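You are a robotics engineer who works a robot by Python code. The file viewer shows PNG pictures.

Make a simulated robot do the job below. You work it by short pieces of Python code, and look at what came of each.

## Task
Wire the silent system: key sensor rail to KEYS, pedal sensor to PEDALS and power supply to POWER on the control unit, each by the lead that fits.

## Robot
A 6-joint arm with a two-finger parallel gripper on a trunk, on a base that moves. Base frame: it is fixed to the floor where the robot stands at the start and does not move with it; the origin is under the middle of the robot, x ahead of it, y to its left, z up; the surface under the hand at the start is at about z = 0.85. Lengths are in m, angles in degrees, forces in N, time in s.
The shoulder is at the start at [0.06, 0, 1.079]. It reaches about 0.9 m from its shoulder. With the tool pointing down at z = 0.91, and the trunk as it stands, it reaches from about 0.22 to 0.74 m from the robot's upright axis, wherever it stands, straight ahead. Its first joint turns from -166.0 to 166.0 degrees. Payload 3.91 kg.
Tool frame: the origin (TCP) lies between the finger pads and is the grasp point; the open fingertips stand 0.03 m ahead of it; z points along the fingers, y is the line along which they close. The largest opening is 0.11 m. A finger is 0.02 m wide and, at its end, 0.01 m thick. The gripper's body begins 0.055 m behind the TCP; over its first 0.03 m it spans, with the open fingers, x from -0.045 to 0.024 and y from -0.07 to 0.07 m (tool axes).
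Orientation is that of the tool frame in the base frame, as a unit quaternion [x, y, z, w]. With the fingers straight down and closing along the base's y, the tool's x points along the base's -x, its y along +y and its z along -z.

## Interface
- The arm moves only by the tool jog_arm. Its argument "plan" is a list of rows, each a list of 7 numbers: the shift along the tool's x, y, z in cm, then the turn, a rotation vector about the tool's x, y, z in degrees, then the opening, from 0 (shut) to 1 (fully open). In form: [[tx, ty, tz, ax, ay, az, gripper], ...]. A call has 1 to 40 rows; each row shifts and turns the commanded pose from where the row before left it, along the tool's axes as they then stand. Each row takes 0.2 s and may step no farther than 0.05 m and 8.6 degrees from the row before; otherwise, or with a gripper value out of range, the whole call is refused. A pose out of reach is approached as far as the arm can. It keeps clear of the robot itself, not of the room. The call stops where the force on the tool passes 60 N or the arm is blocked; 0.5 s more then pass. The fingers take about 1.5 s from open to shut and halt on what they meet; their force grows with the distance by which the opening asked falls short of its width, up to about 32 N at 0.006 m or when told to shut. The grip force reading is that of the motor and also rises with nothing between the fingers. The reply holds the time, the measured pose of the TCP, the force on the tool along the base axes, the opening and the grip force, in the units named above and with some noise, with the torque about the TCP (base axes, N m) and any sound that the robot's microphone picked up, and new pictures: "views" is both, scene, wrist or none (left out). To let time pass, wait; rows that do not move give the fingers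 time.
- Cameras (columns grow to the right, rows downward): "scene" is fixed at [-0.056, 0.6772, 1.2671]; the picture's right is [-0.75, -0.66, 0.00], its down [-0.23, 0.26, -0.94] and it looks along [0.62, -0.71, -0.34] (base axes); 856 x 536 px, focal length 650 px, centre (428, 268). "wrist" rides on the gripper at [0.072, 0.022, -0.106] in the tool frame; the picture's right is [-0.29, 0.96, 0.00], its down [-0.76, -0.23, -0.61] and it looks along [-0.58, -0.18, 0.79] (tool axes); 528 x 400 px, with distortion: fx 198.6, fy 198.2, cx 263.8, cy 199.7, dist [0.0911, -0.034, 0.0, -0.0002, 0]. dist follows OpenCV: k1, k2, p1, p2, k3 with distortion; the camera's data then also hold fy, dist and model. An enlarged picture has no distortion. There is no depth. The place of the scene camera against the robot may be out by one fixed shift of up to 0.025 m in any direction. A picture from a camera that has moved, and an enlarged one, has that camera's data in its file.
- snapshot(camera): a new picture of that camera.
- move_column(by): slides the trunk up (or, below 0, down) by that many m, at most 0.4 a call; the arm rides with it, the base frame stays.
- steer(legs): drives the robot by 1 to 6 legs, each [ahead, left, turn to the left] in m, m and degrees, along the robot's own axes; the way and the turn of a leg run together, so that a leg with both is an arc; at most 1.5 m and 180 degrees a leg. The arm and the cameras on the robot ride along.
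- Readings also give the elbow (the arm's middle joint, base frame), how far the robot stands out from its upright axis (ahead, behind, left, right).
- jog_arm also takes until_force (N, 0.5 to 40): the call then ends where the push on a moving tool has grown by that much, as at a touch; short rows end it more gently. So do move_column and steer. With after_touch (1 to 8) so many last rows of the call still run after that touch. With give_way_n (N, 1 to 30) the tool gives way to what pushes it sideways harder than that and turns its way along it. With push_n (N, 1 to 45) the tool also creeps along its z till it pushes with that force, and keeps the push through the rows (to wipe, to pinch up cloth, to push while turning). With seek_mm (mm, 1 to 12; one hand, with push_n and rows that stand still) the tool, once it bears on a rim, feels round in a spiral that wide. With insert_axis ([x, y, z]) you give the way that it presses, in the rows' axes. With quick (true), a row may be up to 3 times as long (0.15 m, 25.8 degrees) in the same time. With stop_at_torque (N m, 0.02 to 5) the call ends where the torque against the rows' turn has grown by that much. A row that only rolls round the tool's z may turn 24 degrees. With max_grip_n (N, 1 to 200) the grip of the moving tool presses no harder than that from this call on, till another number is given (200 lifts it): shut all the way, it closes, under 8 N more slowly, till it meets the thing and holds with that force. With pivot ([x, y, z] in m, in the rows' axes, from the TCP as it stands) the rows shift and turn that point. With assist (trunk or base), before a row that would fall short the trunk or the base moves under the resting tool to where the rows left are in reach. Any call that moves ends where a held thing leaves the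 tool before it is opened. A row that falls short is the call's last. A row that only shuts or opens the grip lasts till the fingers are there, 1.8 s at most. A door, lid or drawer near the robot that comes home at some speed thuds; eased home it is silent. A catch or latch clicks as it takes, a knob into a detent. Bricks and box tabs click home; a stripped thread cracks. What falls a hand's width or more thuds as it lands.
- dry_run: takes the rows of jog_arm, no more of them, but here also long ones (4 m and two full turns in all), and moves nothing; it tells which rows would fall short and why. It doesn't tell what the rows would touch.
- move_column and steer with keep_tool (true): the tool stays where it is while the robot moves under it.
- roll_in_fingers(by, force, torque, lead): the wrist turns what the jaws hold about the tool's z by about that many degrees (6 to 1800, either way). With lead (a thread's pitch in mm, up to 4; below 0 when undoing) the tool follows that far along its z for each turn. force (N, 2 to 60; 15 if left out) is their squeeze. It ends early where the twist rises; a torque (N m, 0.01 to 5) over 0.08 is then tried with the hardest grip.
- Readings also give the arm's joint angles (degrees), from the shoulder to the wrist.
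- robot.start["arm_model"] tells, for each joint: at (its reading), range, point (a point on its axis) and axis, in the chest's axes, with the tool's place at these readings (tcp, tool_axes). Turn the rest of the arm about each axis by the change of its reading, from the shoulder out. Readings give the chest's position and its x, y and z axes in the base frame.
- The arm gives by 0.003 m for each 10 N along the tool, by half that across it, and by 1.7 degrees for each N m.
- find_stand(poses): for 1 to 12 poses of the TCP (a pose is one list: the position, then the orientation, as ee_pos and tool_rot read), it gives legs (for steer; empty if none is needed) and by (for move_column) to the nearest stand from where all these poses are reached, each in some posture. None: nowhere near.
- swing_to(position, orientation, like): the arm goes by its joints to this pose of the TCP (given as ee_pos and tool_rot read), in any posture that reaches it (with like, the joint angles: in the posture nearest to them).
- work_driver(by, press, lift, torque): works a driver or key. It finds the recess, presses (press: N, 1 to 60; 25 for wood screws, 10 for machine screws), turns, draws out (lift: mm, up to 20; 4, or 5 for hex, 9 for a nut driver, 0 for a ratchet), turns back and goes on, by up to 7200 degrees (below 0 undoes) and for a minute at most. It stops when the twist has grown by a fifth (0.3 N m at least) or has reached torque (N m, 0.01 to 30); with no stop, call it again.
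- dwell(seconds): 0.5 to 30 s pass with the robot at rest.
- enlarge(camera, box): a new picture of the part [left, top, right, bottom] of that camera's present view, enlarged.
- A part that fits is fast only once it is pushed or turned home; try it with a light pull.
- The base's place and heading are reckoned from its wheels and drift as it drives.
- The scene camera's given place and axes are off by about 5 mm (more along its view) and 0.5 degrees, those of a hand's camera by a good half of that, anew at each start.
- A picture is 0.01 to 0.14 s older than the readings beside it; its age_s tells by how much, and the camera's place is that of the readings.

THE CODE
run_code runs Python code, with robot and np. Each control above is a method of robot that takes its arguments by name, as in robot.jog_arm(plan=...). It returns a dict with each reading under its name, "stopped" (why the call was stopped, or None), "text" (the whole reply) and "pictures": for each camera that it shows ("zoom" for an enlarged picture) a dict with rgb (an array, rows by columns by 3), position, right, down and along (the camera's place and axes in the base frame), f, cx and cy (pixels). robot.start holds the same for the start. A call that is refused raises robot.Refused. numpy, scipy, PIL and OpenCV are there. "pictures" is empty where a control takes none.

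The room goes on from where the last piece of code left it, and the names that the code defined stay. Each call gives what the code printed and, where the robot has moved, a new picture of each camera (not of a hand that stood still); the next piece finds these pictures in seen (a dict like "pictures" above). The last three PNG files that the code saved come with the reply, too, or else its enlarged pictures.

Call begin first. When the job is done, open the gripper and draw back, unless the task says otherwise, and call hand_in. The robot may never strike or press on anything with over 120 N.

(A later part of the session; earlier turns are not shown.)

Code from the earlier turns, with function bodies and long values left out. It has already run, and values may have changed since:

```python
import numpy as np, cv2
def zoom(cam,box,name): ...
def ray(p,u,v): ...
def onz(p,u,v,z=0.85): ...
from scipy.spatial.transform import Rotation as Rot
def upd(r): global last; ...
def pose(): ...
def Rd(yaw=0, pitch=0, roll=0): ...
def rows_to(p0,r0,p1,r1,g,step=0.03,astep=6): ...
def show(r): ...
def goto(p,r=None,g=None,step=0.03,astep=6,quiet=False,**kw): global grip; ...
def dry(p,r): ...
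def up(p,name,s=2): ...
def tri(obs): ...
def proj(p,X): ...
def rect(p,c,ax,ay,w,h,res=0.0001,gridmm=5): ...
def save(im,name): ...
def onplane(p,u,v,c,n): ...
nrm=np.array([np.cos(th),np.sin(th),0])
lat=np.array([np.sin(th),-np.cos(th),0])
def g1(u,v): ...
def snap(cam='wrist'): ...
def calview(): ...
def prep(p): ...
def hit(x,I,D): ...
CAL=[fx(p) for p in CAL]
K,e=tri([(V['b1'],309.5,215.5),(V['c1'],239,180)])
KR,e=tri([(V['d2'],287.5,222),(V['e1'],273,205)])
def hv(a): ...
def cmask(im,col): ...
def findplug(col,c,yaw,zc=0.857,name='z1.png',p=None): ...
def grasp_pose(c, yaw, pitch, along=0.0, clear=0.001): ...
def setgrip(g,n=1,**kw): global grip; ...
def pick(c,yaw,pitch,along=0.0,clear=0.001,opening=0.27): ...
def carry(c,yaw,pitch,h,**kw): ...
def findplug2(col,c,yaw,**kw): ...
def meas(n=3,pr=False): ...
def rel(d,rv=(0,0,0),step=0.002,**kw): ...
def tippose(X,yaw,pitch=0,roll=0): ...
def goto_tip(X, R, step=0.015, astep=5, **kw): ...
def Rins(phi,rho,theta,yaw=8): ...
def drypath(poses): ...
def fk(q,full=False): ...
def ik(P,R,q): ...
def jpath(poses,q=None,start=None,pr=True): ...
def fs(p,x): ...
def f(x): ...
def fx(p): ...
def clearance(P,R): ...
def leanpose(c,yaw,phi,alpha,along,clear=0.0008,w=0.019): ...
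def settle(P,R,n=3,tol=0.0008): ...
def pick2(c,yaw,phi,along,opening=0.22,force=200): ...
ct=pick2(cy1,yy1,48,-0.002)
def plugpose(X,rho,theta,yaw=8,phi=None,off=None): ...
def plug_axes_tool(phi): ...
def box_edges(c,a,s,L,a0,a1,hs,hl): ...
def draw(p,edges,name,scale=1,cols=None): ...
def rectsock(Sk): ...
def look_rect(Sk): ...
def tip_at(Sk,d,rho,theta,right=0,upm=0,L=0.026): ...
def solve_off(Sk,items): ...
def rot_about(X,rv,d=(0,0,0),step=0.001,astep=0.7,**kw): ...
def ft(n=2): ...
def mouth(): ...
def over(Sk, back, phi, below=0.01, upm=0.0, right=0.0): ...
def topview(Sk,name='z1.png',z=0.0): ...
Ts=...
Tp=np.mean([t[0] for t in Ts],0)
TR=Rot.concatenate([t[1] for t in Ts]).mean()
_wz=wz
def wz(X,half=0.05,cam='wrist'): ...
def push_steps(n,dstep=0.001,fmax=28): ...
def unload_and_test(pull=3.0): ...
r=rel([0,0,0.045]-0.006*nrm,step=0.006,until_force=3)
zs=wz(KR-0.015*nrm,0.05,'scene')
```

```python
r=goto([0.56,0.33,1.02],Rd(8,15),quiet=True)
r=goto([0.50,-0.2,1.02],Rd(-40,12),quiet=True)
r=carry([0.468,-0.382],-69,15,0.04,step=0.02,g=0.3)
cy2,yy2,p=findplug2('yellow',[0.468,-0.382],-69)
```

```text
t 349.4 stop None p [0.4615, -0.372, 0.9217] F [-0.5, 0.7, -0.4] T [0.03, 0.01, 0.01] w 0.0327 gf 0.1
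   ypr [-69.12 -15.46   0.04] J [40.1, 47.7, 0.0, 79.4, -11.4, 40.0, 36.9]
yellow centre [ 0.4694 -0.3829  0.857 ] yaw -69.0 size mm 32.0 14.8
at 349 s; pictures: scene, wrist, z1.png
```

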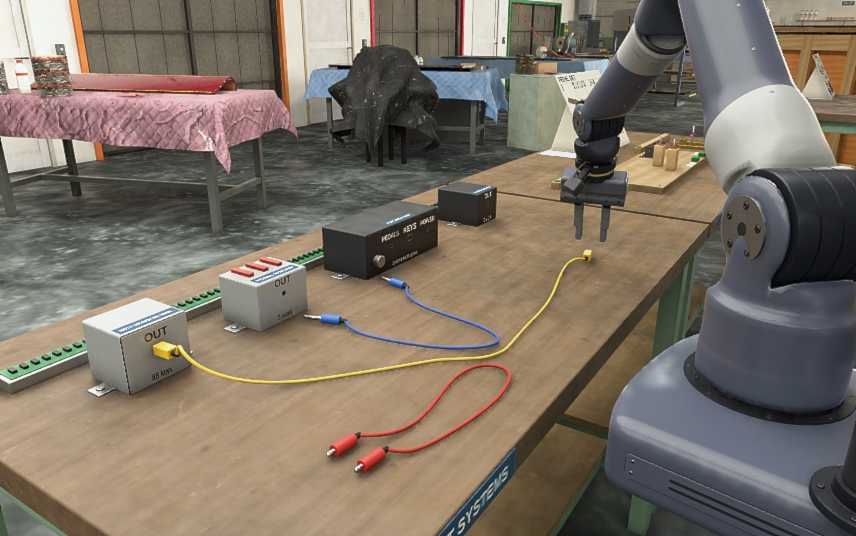

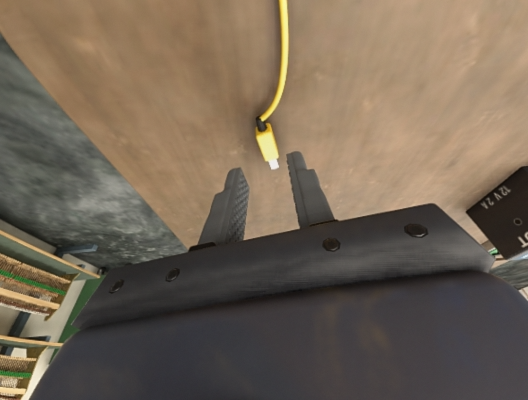

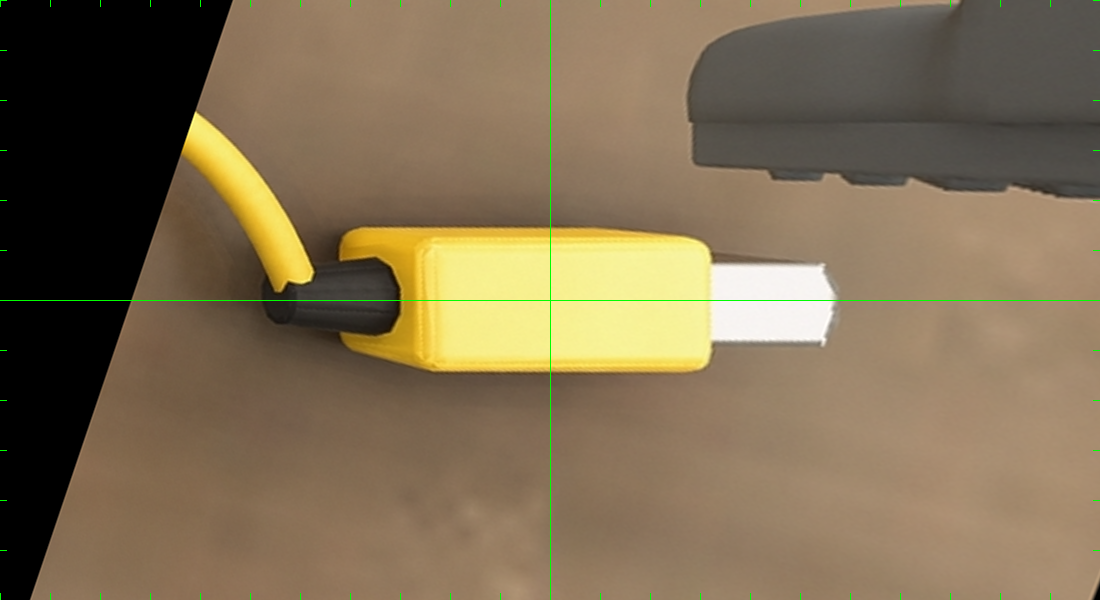

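```python
cy2=cy2-0.0024*hv(yy2)
P,R,_=leanpose(cy2,yy2,48,0,-0.002)
path=[plugpose([0.468,-0.375,0.90],0,0,yy2),plugpose([0.50,-0.33,0.94],10,33,-55),plugpose([0.56,-0.27,0.97],45,28,-25),plugpose([0.62,-0.19,0.97],88,12,8),tip_at(K,-0.02,89,10,upm=0.015)]
jpath([(P+[0,0,0.035],R),(P,R)]+path);drypath([(P+[0,0,0.035],R),(P,R)]+path)
for a,b in path: clearance(a,b)
```

```text
[  33.   48.    0.   98. -106.   27.  134.] err 0.000 maxstep 22.0 max|j5,j6,j7| [106.  40. 134.] min|j6| 21.0
[  33.   53.    0.   98. -114.   29.  143.] err 0.000 maxstep 5.0 max|j5,j6,j7| [114.  29. 143.] min|j6| 27.0
[  32.   46.    0.   99. -104.   27.  132.] err 0.000 maxstep 5.0 max|j5,j6,j7| [114.  29. 143.] min|j6| 27.0
[38. 42.  0. 81.  3. 41. 22.] err 0.000 maxstep 24.0 max|j5,j6,j7| [104.  41. 132.] min|j6| 19.0
[ 42.  44.   0.  81.  51.  49. -21.] err 0.000 maxstep 9.0 max|j5,j6,j7| [51. 49. 22.] min|j6| 40.0
[ 42.  66.   0.  64.  81.  85. -34.] err 0.000 maxstep 5.0 max|j5,j6,j7| [81. 85. 34.] min|j6| 49.0
[ 36.  76.   0.  56.  86.  82. -36.] err 0.000 maxstep 5.0 max|j5,j6,j7| [86. 85. 36.] min|j6| 82.0
12 every row is in reach
body to face 0.232 to bench 0.0877; cam to face 0.2632 to bench 0.0556; 
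body to face 0.1969 to bench 0.1554; cam to face 0.2436 to bench 0.1795; 
body to face 0.1735 to bench 0.1456; cam to face 0.2392 to bench 0.1976; 
body to face 0.1295 to bench 0.0777; cam to face 0.2131 to bench 0.1493; 
body to face 0.0778 to bench 0.0186; cam to face 0.1613 to bench 0.0884;
at 349 s; pictures: scene, wrist
```

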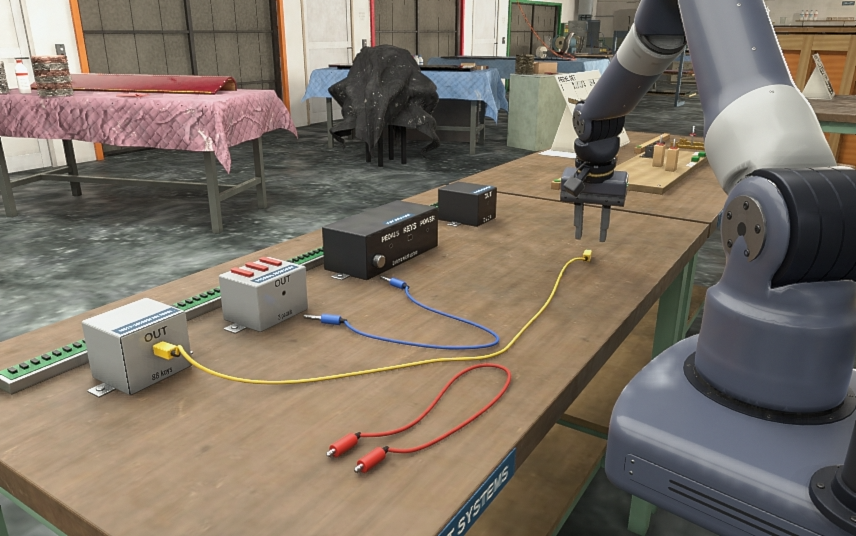

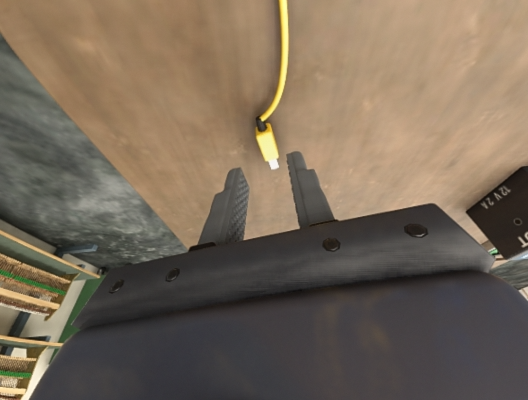

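```python
r=goto(P+[0,0,0.05],R,g=0.22,step=0.015,astep=2,quiet=True)
ct_old=ct.copy()
ct=pick2(cy2,yy2,48,-0.002)
z=wz(cy2,0.035);save(z['rgb'],'z1.png')
```

```text
body to face 0.2319 to bench 0.0455; cam to face 0.2631 to bench 0.0131; 
settle 2 err mm [-0.3 -0.9  0.4] deg [ 0.06 -0.07 -0.02]
settle 2 err mm [0.9 0.5 0.6] deg [ 0.06 -0.07 -0.02]
t 364.5 stop stopped in row 10: the force on the tool changed by as much as was asked; the commanded pose now lies on the row's line, as far along as the tool got p [0.4622, -0.362, 0.8784] F [-0.1, 0.0, -0.5] T [-0.01, -0.01, -0.01] w 0.0238 gf 0.1
   ypr [-68.89 -48.03  -0.13] J [32.5, 52.9, 0.0, 97.9, -113.6, 28.9, 142.8]
t 366.4 stop None p [0.4615, -0.3641, 0.8782] F [-0.2, 0.0, 0.5] T [0.01, -0.04, -0.02] w 0.012 gf 32.0
   ypr [-68.79 -48.    -0.35] J [32.5, 52.8, 0.0, 98.0, -113.5, 28.9, 142.7]
target [ 0.4622 -0.3642  0.878 ]
centre in tool [0.0037 0.0008 0.0275]
at 366 s; pictures: scene, wrist, z1.png
```

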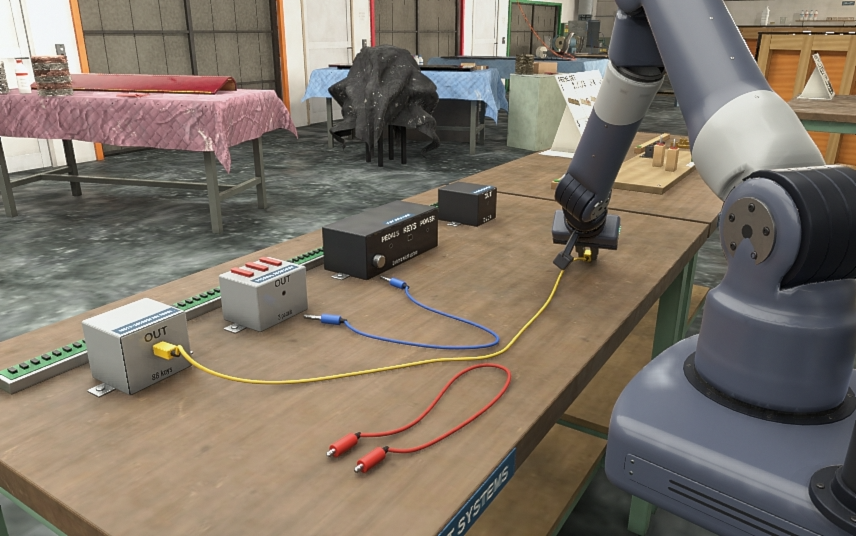

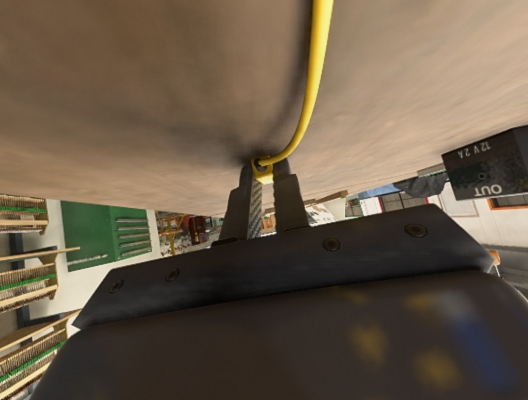

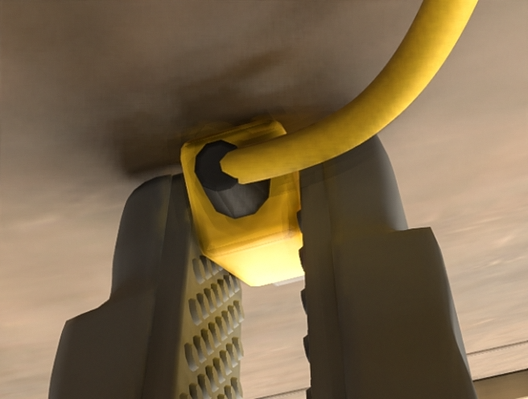

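```python
PHI=48
path=[plugpose([0.468,-0.370,0.90],0,0,yy2),plugpose([0.50,-0.32,0.94],10,33,-55),plugpose([0.56,-0.26,0.97],45,28,-25),plugpose([0.62,-0.19,0.97],88,12,8)]
for P,R in path:
    r=goto(P,R,step=0.012,astep=2,quiet=True)
    print(r['wrist_force'],r['grip_width'])
P,R=tip_at(K,-0.015,89.5,10.5,upm=0.010);clearance(P,R)
r=goto(P,R,step=0.006,until_force=4)
zs,zw=look_rect(K)
```

```text
[-0.4, 0.1, 0.1] 0.012
[-0.2, -0.1, -0.5] 0.012
[0.1, 0.3, -0.3] 0.012
[1.1, 0.1, -0.5] 0.012
body to face 0.0711 to bench 0.0134; cam to face 0.1545 to bench 0.0841; 
t 384.8 stop None p [0.662, -0.1798, 0.9116] F [0.8, 1.2, -1.0] T [0.02, -0.02, -0.04] w 0.012 gf 31.9
   ypr [-40.02   6.84  81.72] J [35.4, 77.4, 0.0, 54.2, 86.2, 81.8, -34.2]
tip rel socket mm: in -13.9 right -1.6 up 8.8 axis [ 0.9719  0.1442 -0.1861] S [0.183  0.0345 0.9825]
at 385 s; pictures: scene, wrist, z1.png, z2.png, z3.png
```

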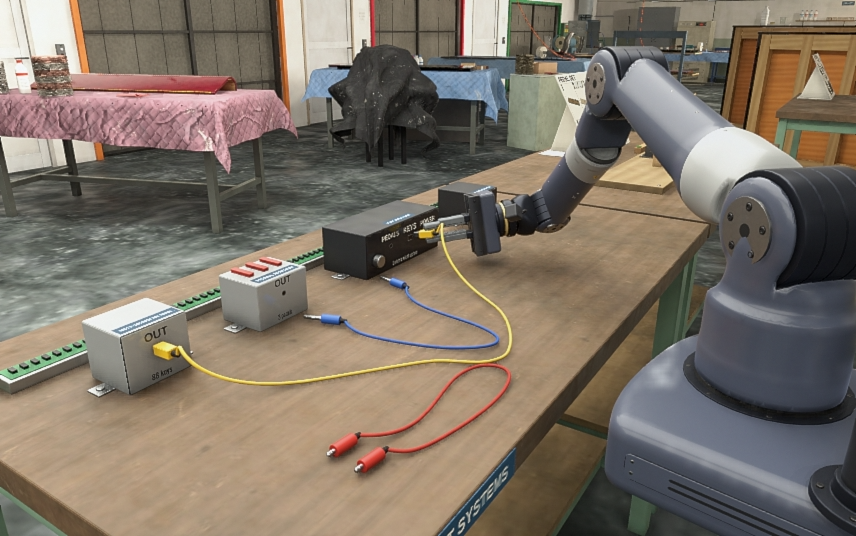

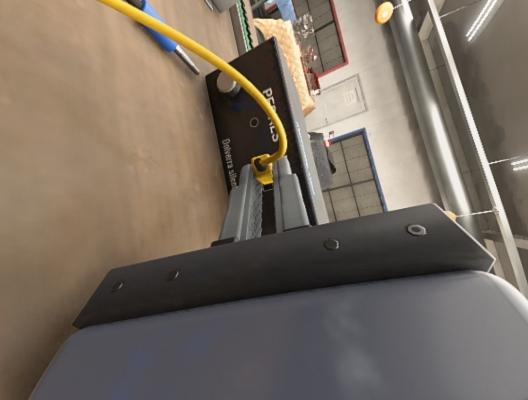

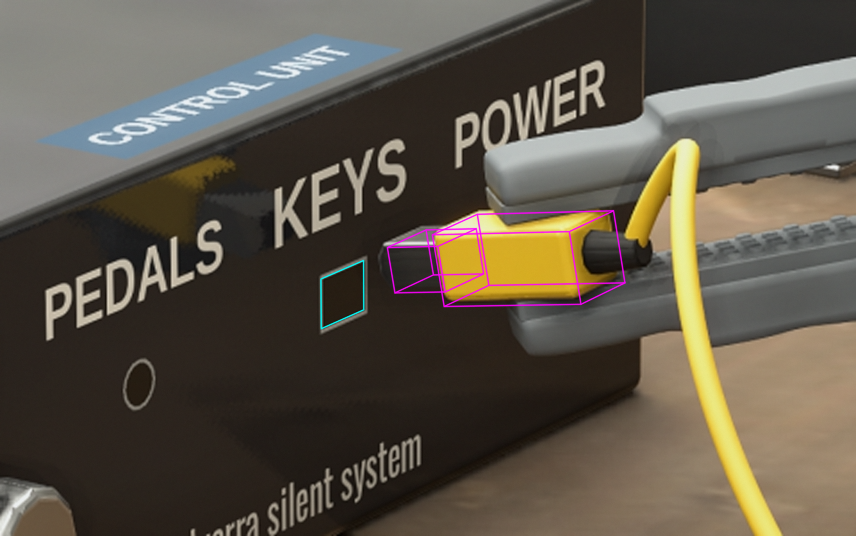

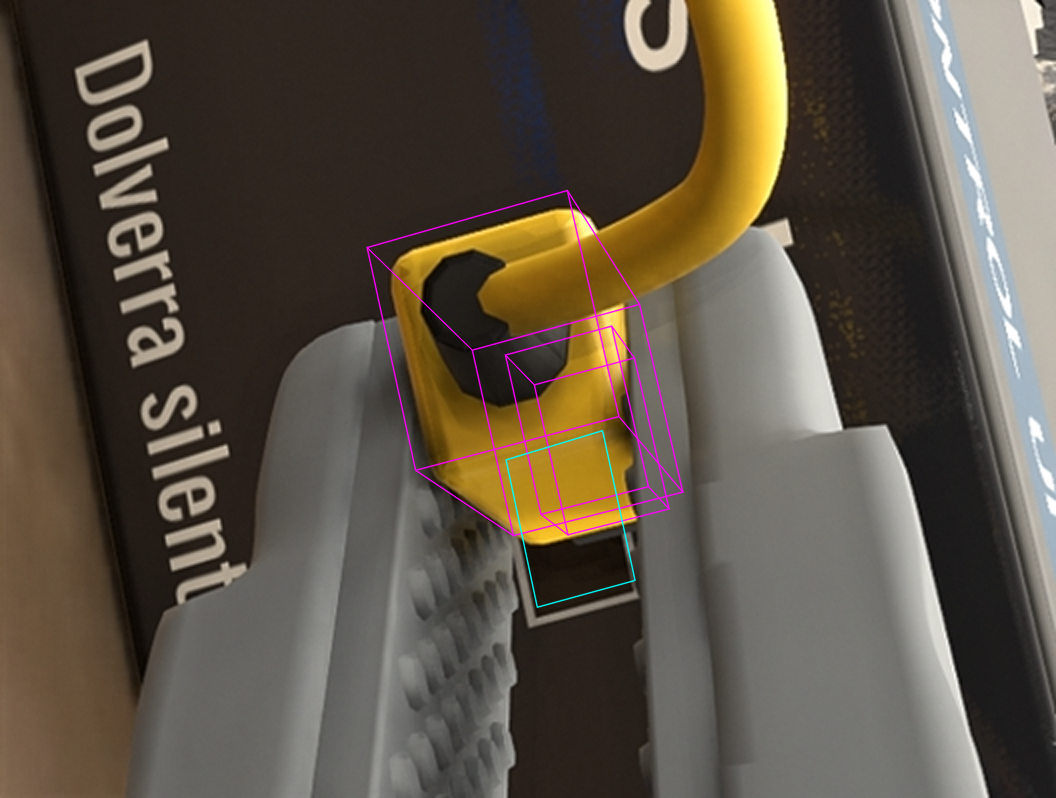

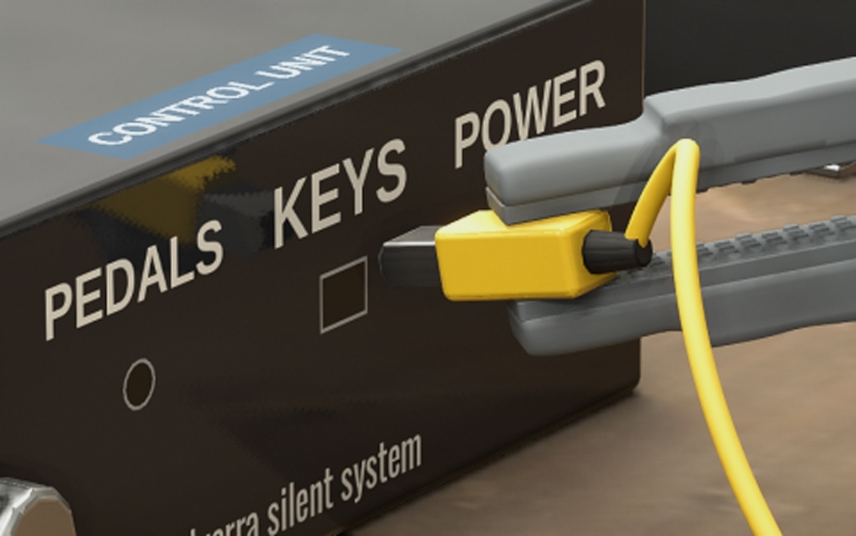

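```python
e=solve_off(K,[(zs,(2,4),1),(zw,(-13.6,2.5),2)])
cur=np.array([-13.9,-1.6,8.8])-e; print('tip now',cur)
d=np.array([-2.5,0,0.7])-cur
r=rel((nrm*d[0]+lat*d[1]+np.array([0,0,d[2]]))/1000,step=0.0015,until_force=2.5);show(r)
zs,zw=look_rect(K)
```

```text
socket offset mm in/right/up [-0.46  0.02 -0.86] res [ 0.05  0.2   0.2  -0.02]
tip now [-13.4396  -1.616    9.6569]
t 387.6 stop None p [0.6743, -0.1822, 0.9036] F [0.4, -0.2, 0.2] T [-0.02, 0.03, 0.0] w 0.012 gf 31.7
   ypr [-40.02   6.84  81.72] J [34.9, 79.8, 0.0, 50.2, 86.4, 81.4, -32.7]
tip rel socket mm: in -2.1 right 2.3 up 0.7 axis [ 0.9719  0.1442 -0.1861] S [0.183  0.0345 0.9825]
at 388 s; pictures: scene, wrist, z1.png, z2.png, z3.png
```

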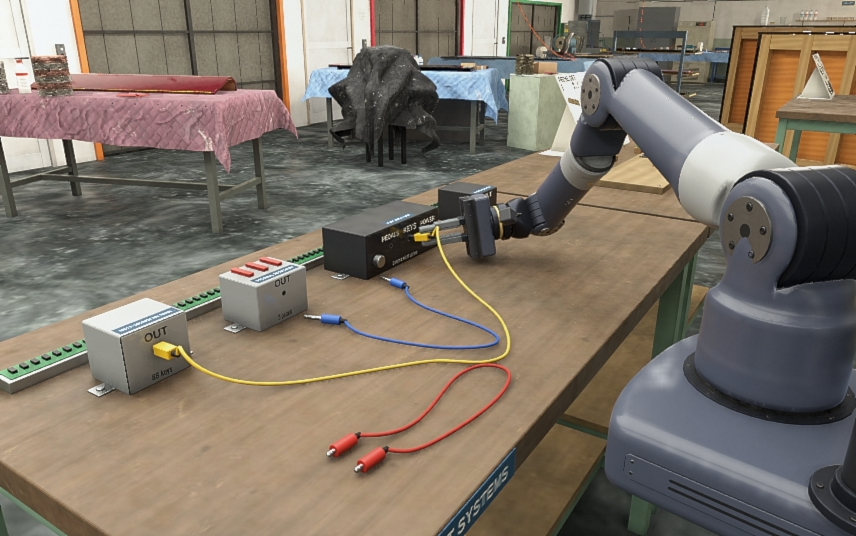

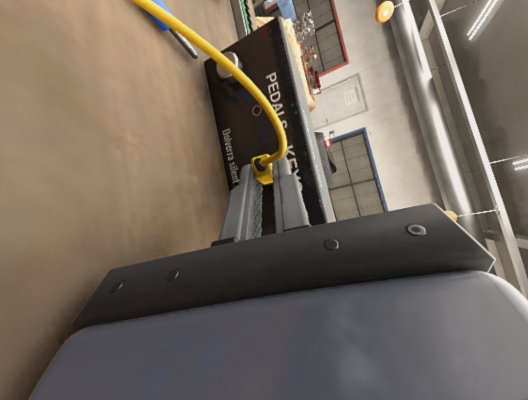

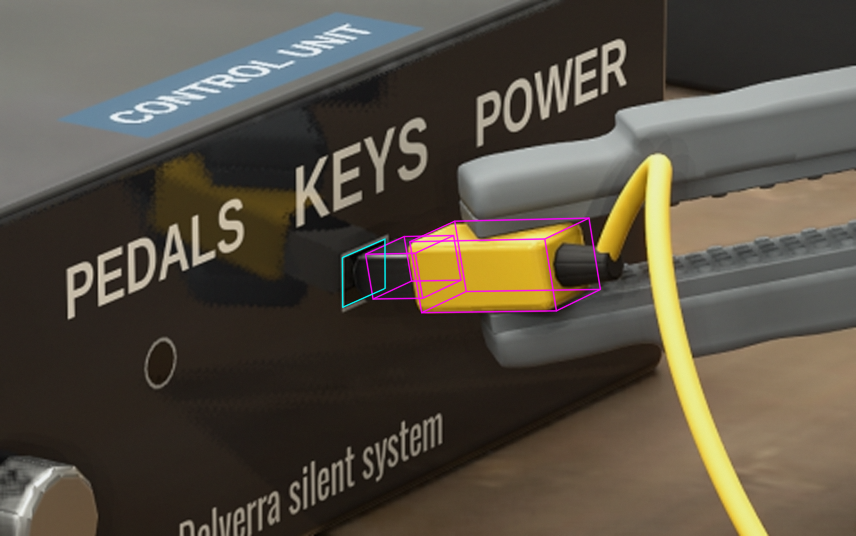

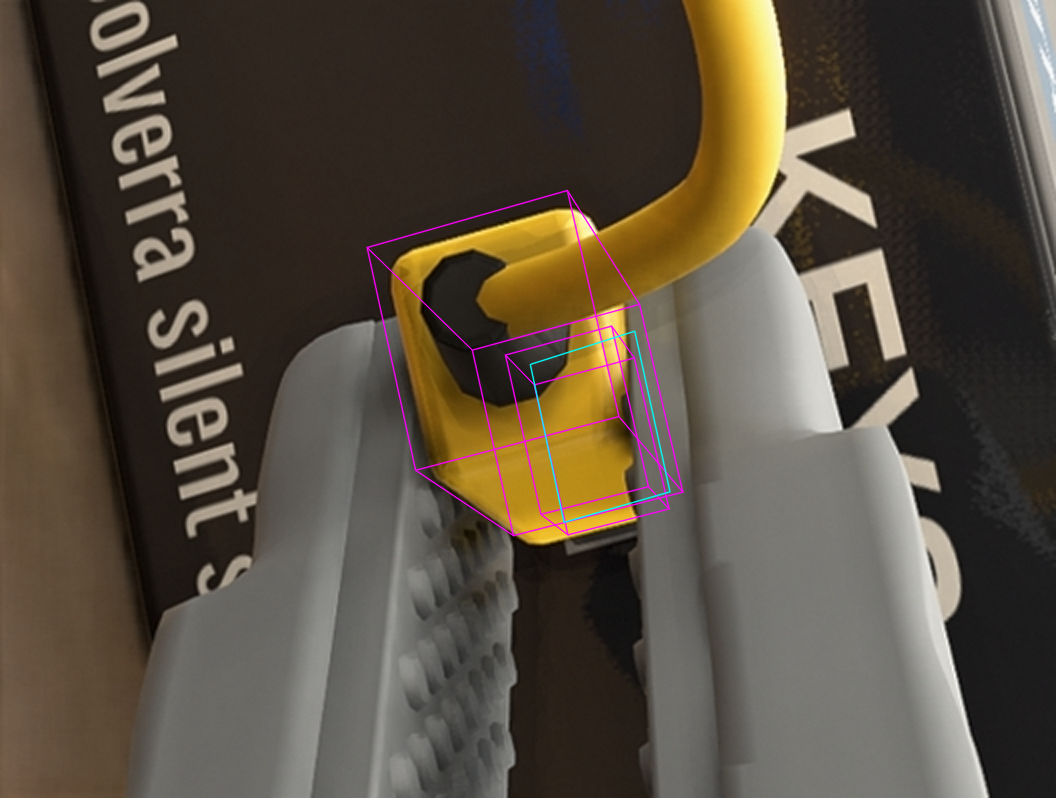

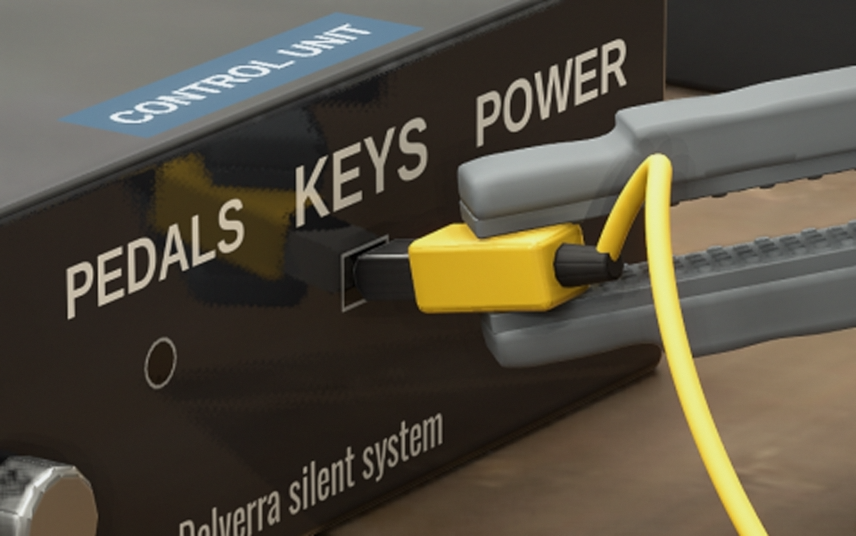

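```python
e=solve_off(K,[(zs,(5,-1),1),(zw,(-5,15),2)])
cur=np.array([-2.1,2.3,0.7])-e; print('tip now',cur)
d=np.array([-0.5,0,0.1])-cur
r=rel((nrm*d[0]+lat*d[1]+np.array([0,0,d[2]]))/1000,step=0.0007,until_force=2.5);show(r)
for i in range(9):
    r=rel(nrm*0.001+[0,0,-0.00008],step=0.0005);F=np.array(r['wrist_force'])
    print(i,'F in/right/up %.1f %.1f %.1f'%(F@nrm,F@lat,F[2]),r['wrist_torque'],'in %.1f'%((np.array(r['ee_pos'])-K)@nrm*1000))
    if np.linalg.norm(F)>7: break
ft()
zs=wz(K-0.015*nrm,0.05,'scene');save(zs['rgb'],'z1.png')
```

```text
socket offset mm in/right/up [-0.31  1.16 -0.31] res [ 0.05  0.23  0.24 -0.02]
tip now [-1.7885  1.1401  1.0099]
t 389.0 stop None p [0.6751, -0.1799, 0.9023] F [0.8, -0.4, -0.1] T [0.01, 0.01, 0.03] w 0.012 gf 31.8
   ypr [-40.02   6.84  81.72] J [34.7, 79.8, 0.0, 50.5, 86.5, 81.3, -32.9]
0 F in/right/up -0.7 -0.5 0.5 [0.03, -0.02, -0.03] in -43.2
1 F in/right/up 0.4 0.3 -0.6 [0.0, -0.01, 0.02] in -42.3
2 F in/right/up -2.1 -0.7 0.7 [0.02, -0.04, 0.06] in -42.5
3 F in/right/up -0.6 0.3 0.2 [0.01, -0.01, -0.02] in -42.5
4 F in/right/up -2.4 -0.7 -0.9 [-0.01, 0.06, 0.07] in -41.4
5 F in/right/up -2.2 -1.5 -0.6 [0.01, 0.0, 0.1] in -41.2
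6 F in/right/up -4.9 -2.6 1.3 [0.07, -0.01, 0.2] in -41.1
7 F in/right/up -8.3 -0.3 -0.6 [0.04, 0.05, 0.23] in -40.9
F in/right/up -5.8 -0.6 -0.5  T about in/right/up 0.04 -0.03 0.17 p [0.678, -0.179, 0.9041]
at 397 s; pictures: scene, wrist, z1.png
```

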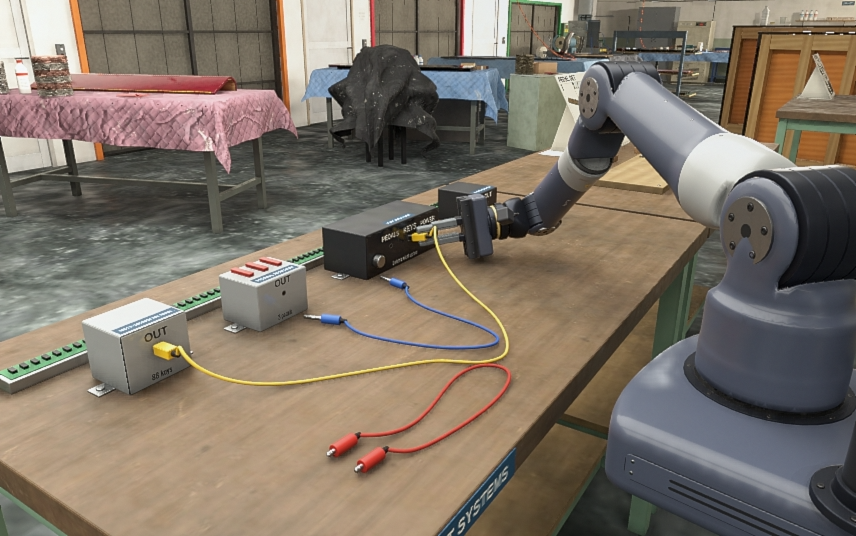

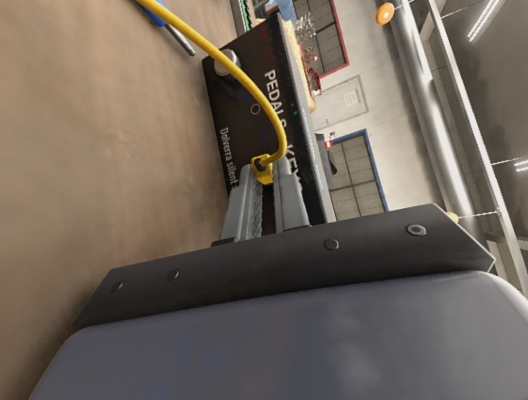

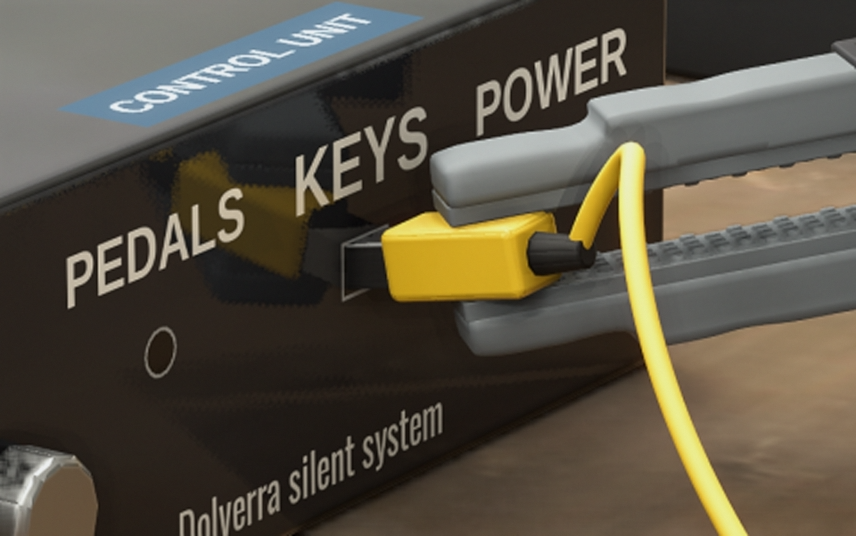

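```python
X,a=mouth()
r=rot_about(X,lat*1.2,astep=0.4,until_force=4);show(r);ft()
print(pose()[1].apply(plug_axes_tool(PHI)[0]));clearance(*pose())
for i in range(5):
    r=rel(nrm*0.001,step=0.0005);F=np.array(r['wrist_force'])
    print(i,'F in/right/up %.1f %.1f %.1f'%(F@nrm,F@lat,F[2]),r['wrist_torque'],'in %.1f'%((np.array(r['ee_pos'])-K)@nrm*1000))
    if np.linalg.norm(F)>10.5: break
ft()
zs=wz(K-0.015*nrm,0.05,'scene');save(zs['rgb'],'z1.png')
```

```text
t 397.4 stop None p [0.678, -0.1789, 0.9024] F [-4.7, -1.0, 0.1] T [0.03, 0.04, 0.1] w 0.012 gf 31.7
   ypr [-39.84   5.85  82.79] J [34.5, 81.0, 0.0, 48.5, 87.3, 82.0, -33.1]
F in/right/up -4.9 -0.6 -0.2  T about in/right/up 0.02 -0.04 0.10 p [0.678, -0.1788, 0.9025]
[ 0.9757  0.1472 -0.1623]
body to face 0.0544 to bench 0.0024; cam to face 0.1381 to bench 0.0718; 
0 F in/right/up -5.8 0.3 0.4 [0.02, 0.01, 0.08] in -38.6
1 F in/right/up -7.2 1.4 -0.9 [0.0, 0.08, 0.11] in -38.5
2 F in/right/up -11.7 0.1 -0.1 [0.03, 0.03, 0.24] in -38.2
F in/right/up -10.2 -0.3 -0.0  T about in/right/up 0.06 -0.03 0.22 p [0.6807, -0.1787, 0.9022]
at 402 s; pictures: scene, wrist, z1.png
```

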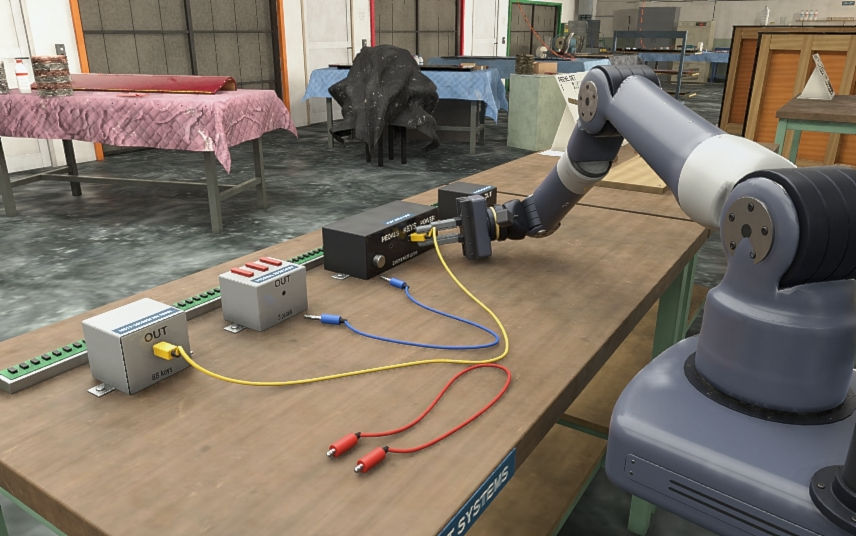

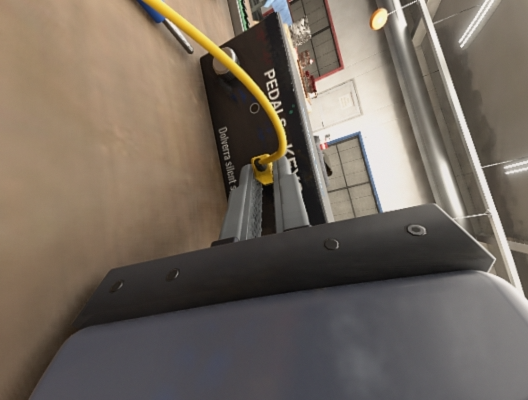

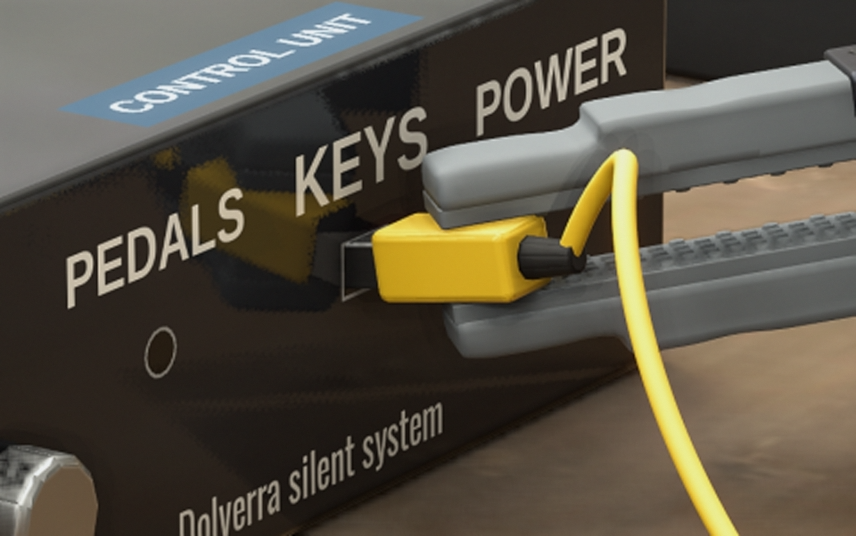

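```python
r=rel(-nrm*0.002,step=0.0005);ft(1)
for g in [0.14,0.17,0.20,0.225]:
    r=setgrip(g,2)
zs=wz(K-0.015*nrm,0.05,'scene');save(zs['rgb'],'z1.png')
ft(1)
```

```text
F in/right/up -3.4 0.8 0.6  T about in/right/up 0.02 0.06 0.02 p [0.6805, -0.1785, 0.9021]
F in/right/up 0.4 0.5 1.0  T about in/right/up -0.01 -0.00 -0.04 p [0.6796, -0.1787, 0.9018]
at 408 s; pictures: scene, wrist, z1.png
```

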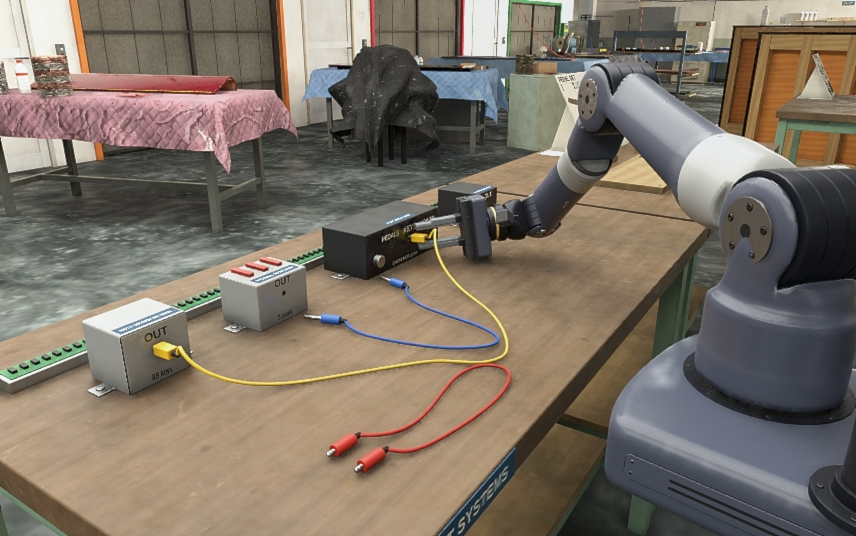

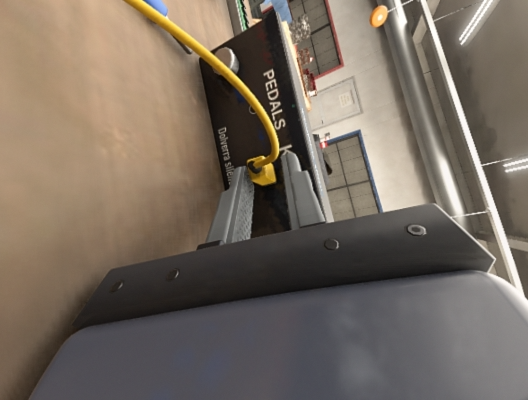

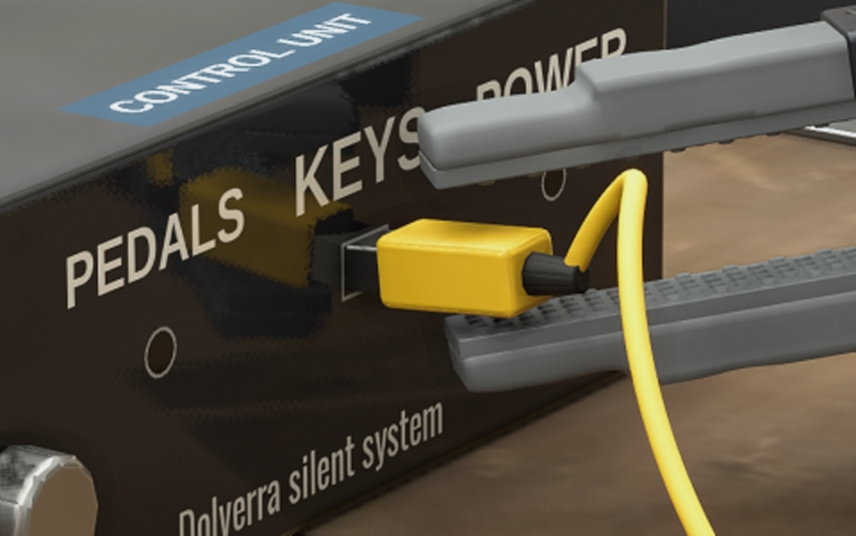

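```python
r=setgrip(0.28,2)
r=rel(lat*0.012-nrm*0.001+[0,0,0.002],step=0.002,until_force=3)
r=rel(lat*0.025-nrm*0.005+[0,0,0.006],step=0.003,until_force=3);show(r)
zs=wz(K-0.015*nrm,0.05,'scene');save(zs['rgb'],'z1.png')
p,q=pose()
Xh=K-0.05*nrm+[0,0,0.12]
path=[(p+[0,0,0.09]-0.015*nrm,q),(Xh+0.03*lat,Rins(48,50,20)),(Xh,Rd(8,20)),over(K,0.0215,20,upm=0.04)]
jpath(path);drypath(path)
for P,R in path: clearance(P,R)
```

```text
t 412.7 stop None p [0.68, -0.2159, 0.9095] F [-0.2, -0.1, -0.3] T [-0.02, -0.03, 0.01] w 0.031 gf 0.0
   ypr [-39.97   6.2   82.56] J [37.4, 83.1, 0.0, 41.6, 85.0, 84.4, -28.1]
[ 38.  71.   0.  50.  84.  85. -25.] err 0.000 maxstep 6.0 max|j5,j6,j7| [85. 85. 28.] min|j6| 84.0
[ 31.  58.   0.  52.  52.  71. -28.] err 0.000 maxstep 4.0 max|j5,j6,j7| [84. 85. 28.] min|j6| 71.0
[ 18.  49.   0.  60.  11.  54. -30.] err 0.000 maxstep 5.0 max|j5,j6,j7| [52. 71. 32.] min|j6| 54.0
[ 17.  56.   0.  57.  11.  49. -31.] err 0.000 maxstep 4.0 max|j5,j6,j7| [11. 54. 31.] min|j6| 49.0
8 every row is in reach
body to face 0.0724 to bench 0.0996; cam to face 0.156 to bench 0.1693; 
body to face 0.0453 to bench 0.1555; cam to face 0.1343 to bench 0.2035; 
body to face 0.0444 to bench 0.2073; cam to face 0.1347 to bench 0.2152; 
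body to face 0.0227 to bench 0.1461; cam to face 0.113 to bench 0.154;
at 413 s; pictures: scene, wrist, z1.png
```

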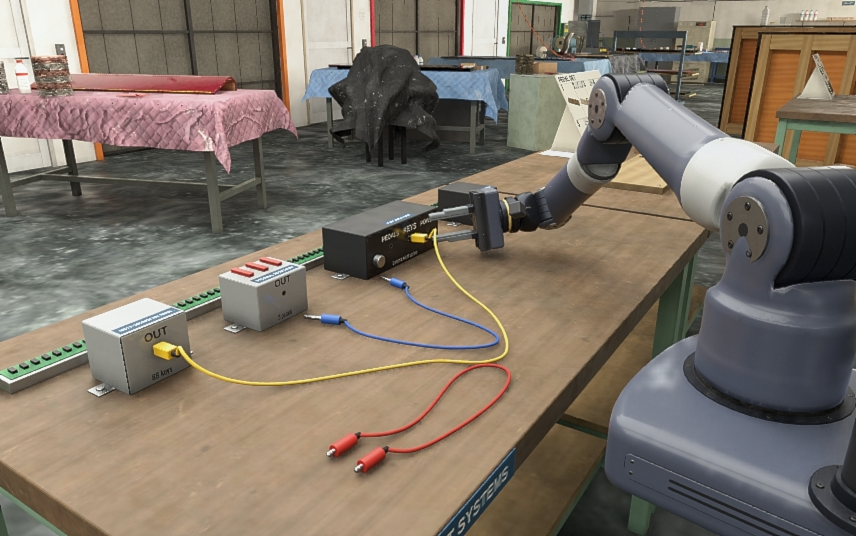

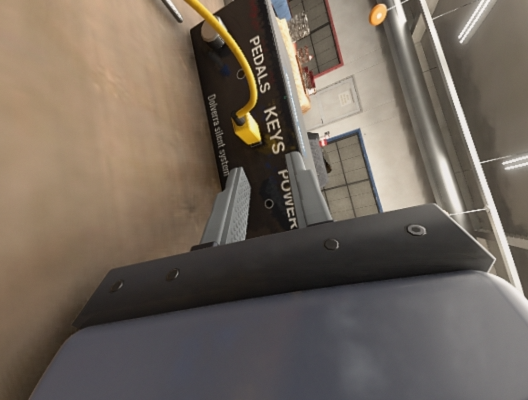

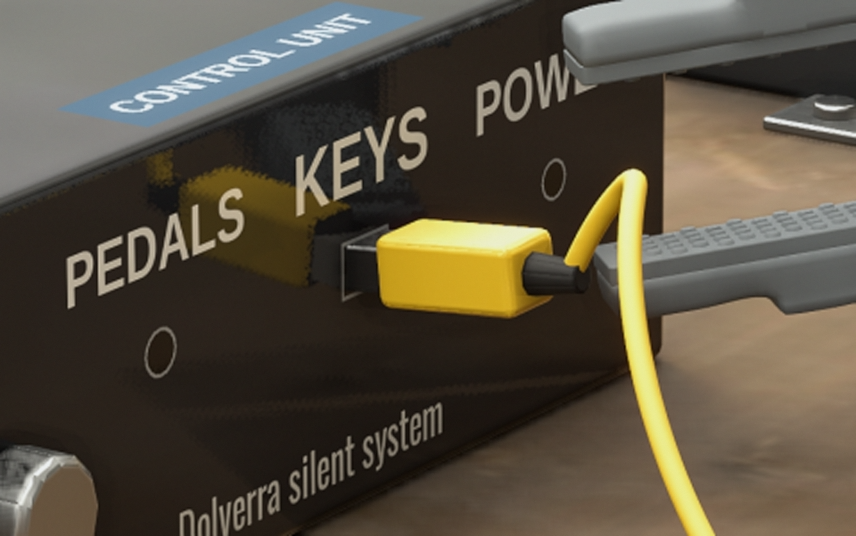

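```python
r=rel(-0.006*nrm+[0,0,0.01],step=0.004)
for P,R in path:
    r=goto(P,R,step=0.015,astep=3,quiet=True)
show(r)
p=topview(K,'z1.png')
r=rel([0,0,-0.022],step=0.005,until_force=3);show(r)
p=topview(K,'z2.png')
zs=wz(K-0.015*nrm,0.05,'scene');save(zs['rgb'],'z3.png')
```

```text
t 424.1 stop None p [0.686, -0.1565, 0.9527] F [-0.2, -0.5, -0.6] T [-0.01, -0.04, 0.02] w 0.031 gf 0.0
   ypr [  7.49 -19.88   0.43] J [16.7, 55.9, 0.0, 57.6, 11.2, 48.9, -30.3]
t 425.6 stop None p [0.6887, -0.1558, 0.9313] F [-0.2, 1.1, 0.8] T [0.01, 0.0, 0.0] w 0.031 gf 0.0
   ypr [  7.51 -19.87   0.31] J [16.6, 57.9, 0.0, 58.0, 11.5, 46.5, -30.8]
at 426 s; pictures: scene, wrist, z1.png, z2.png, z3.png
```

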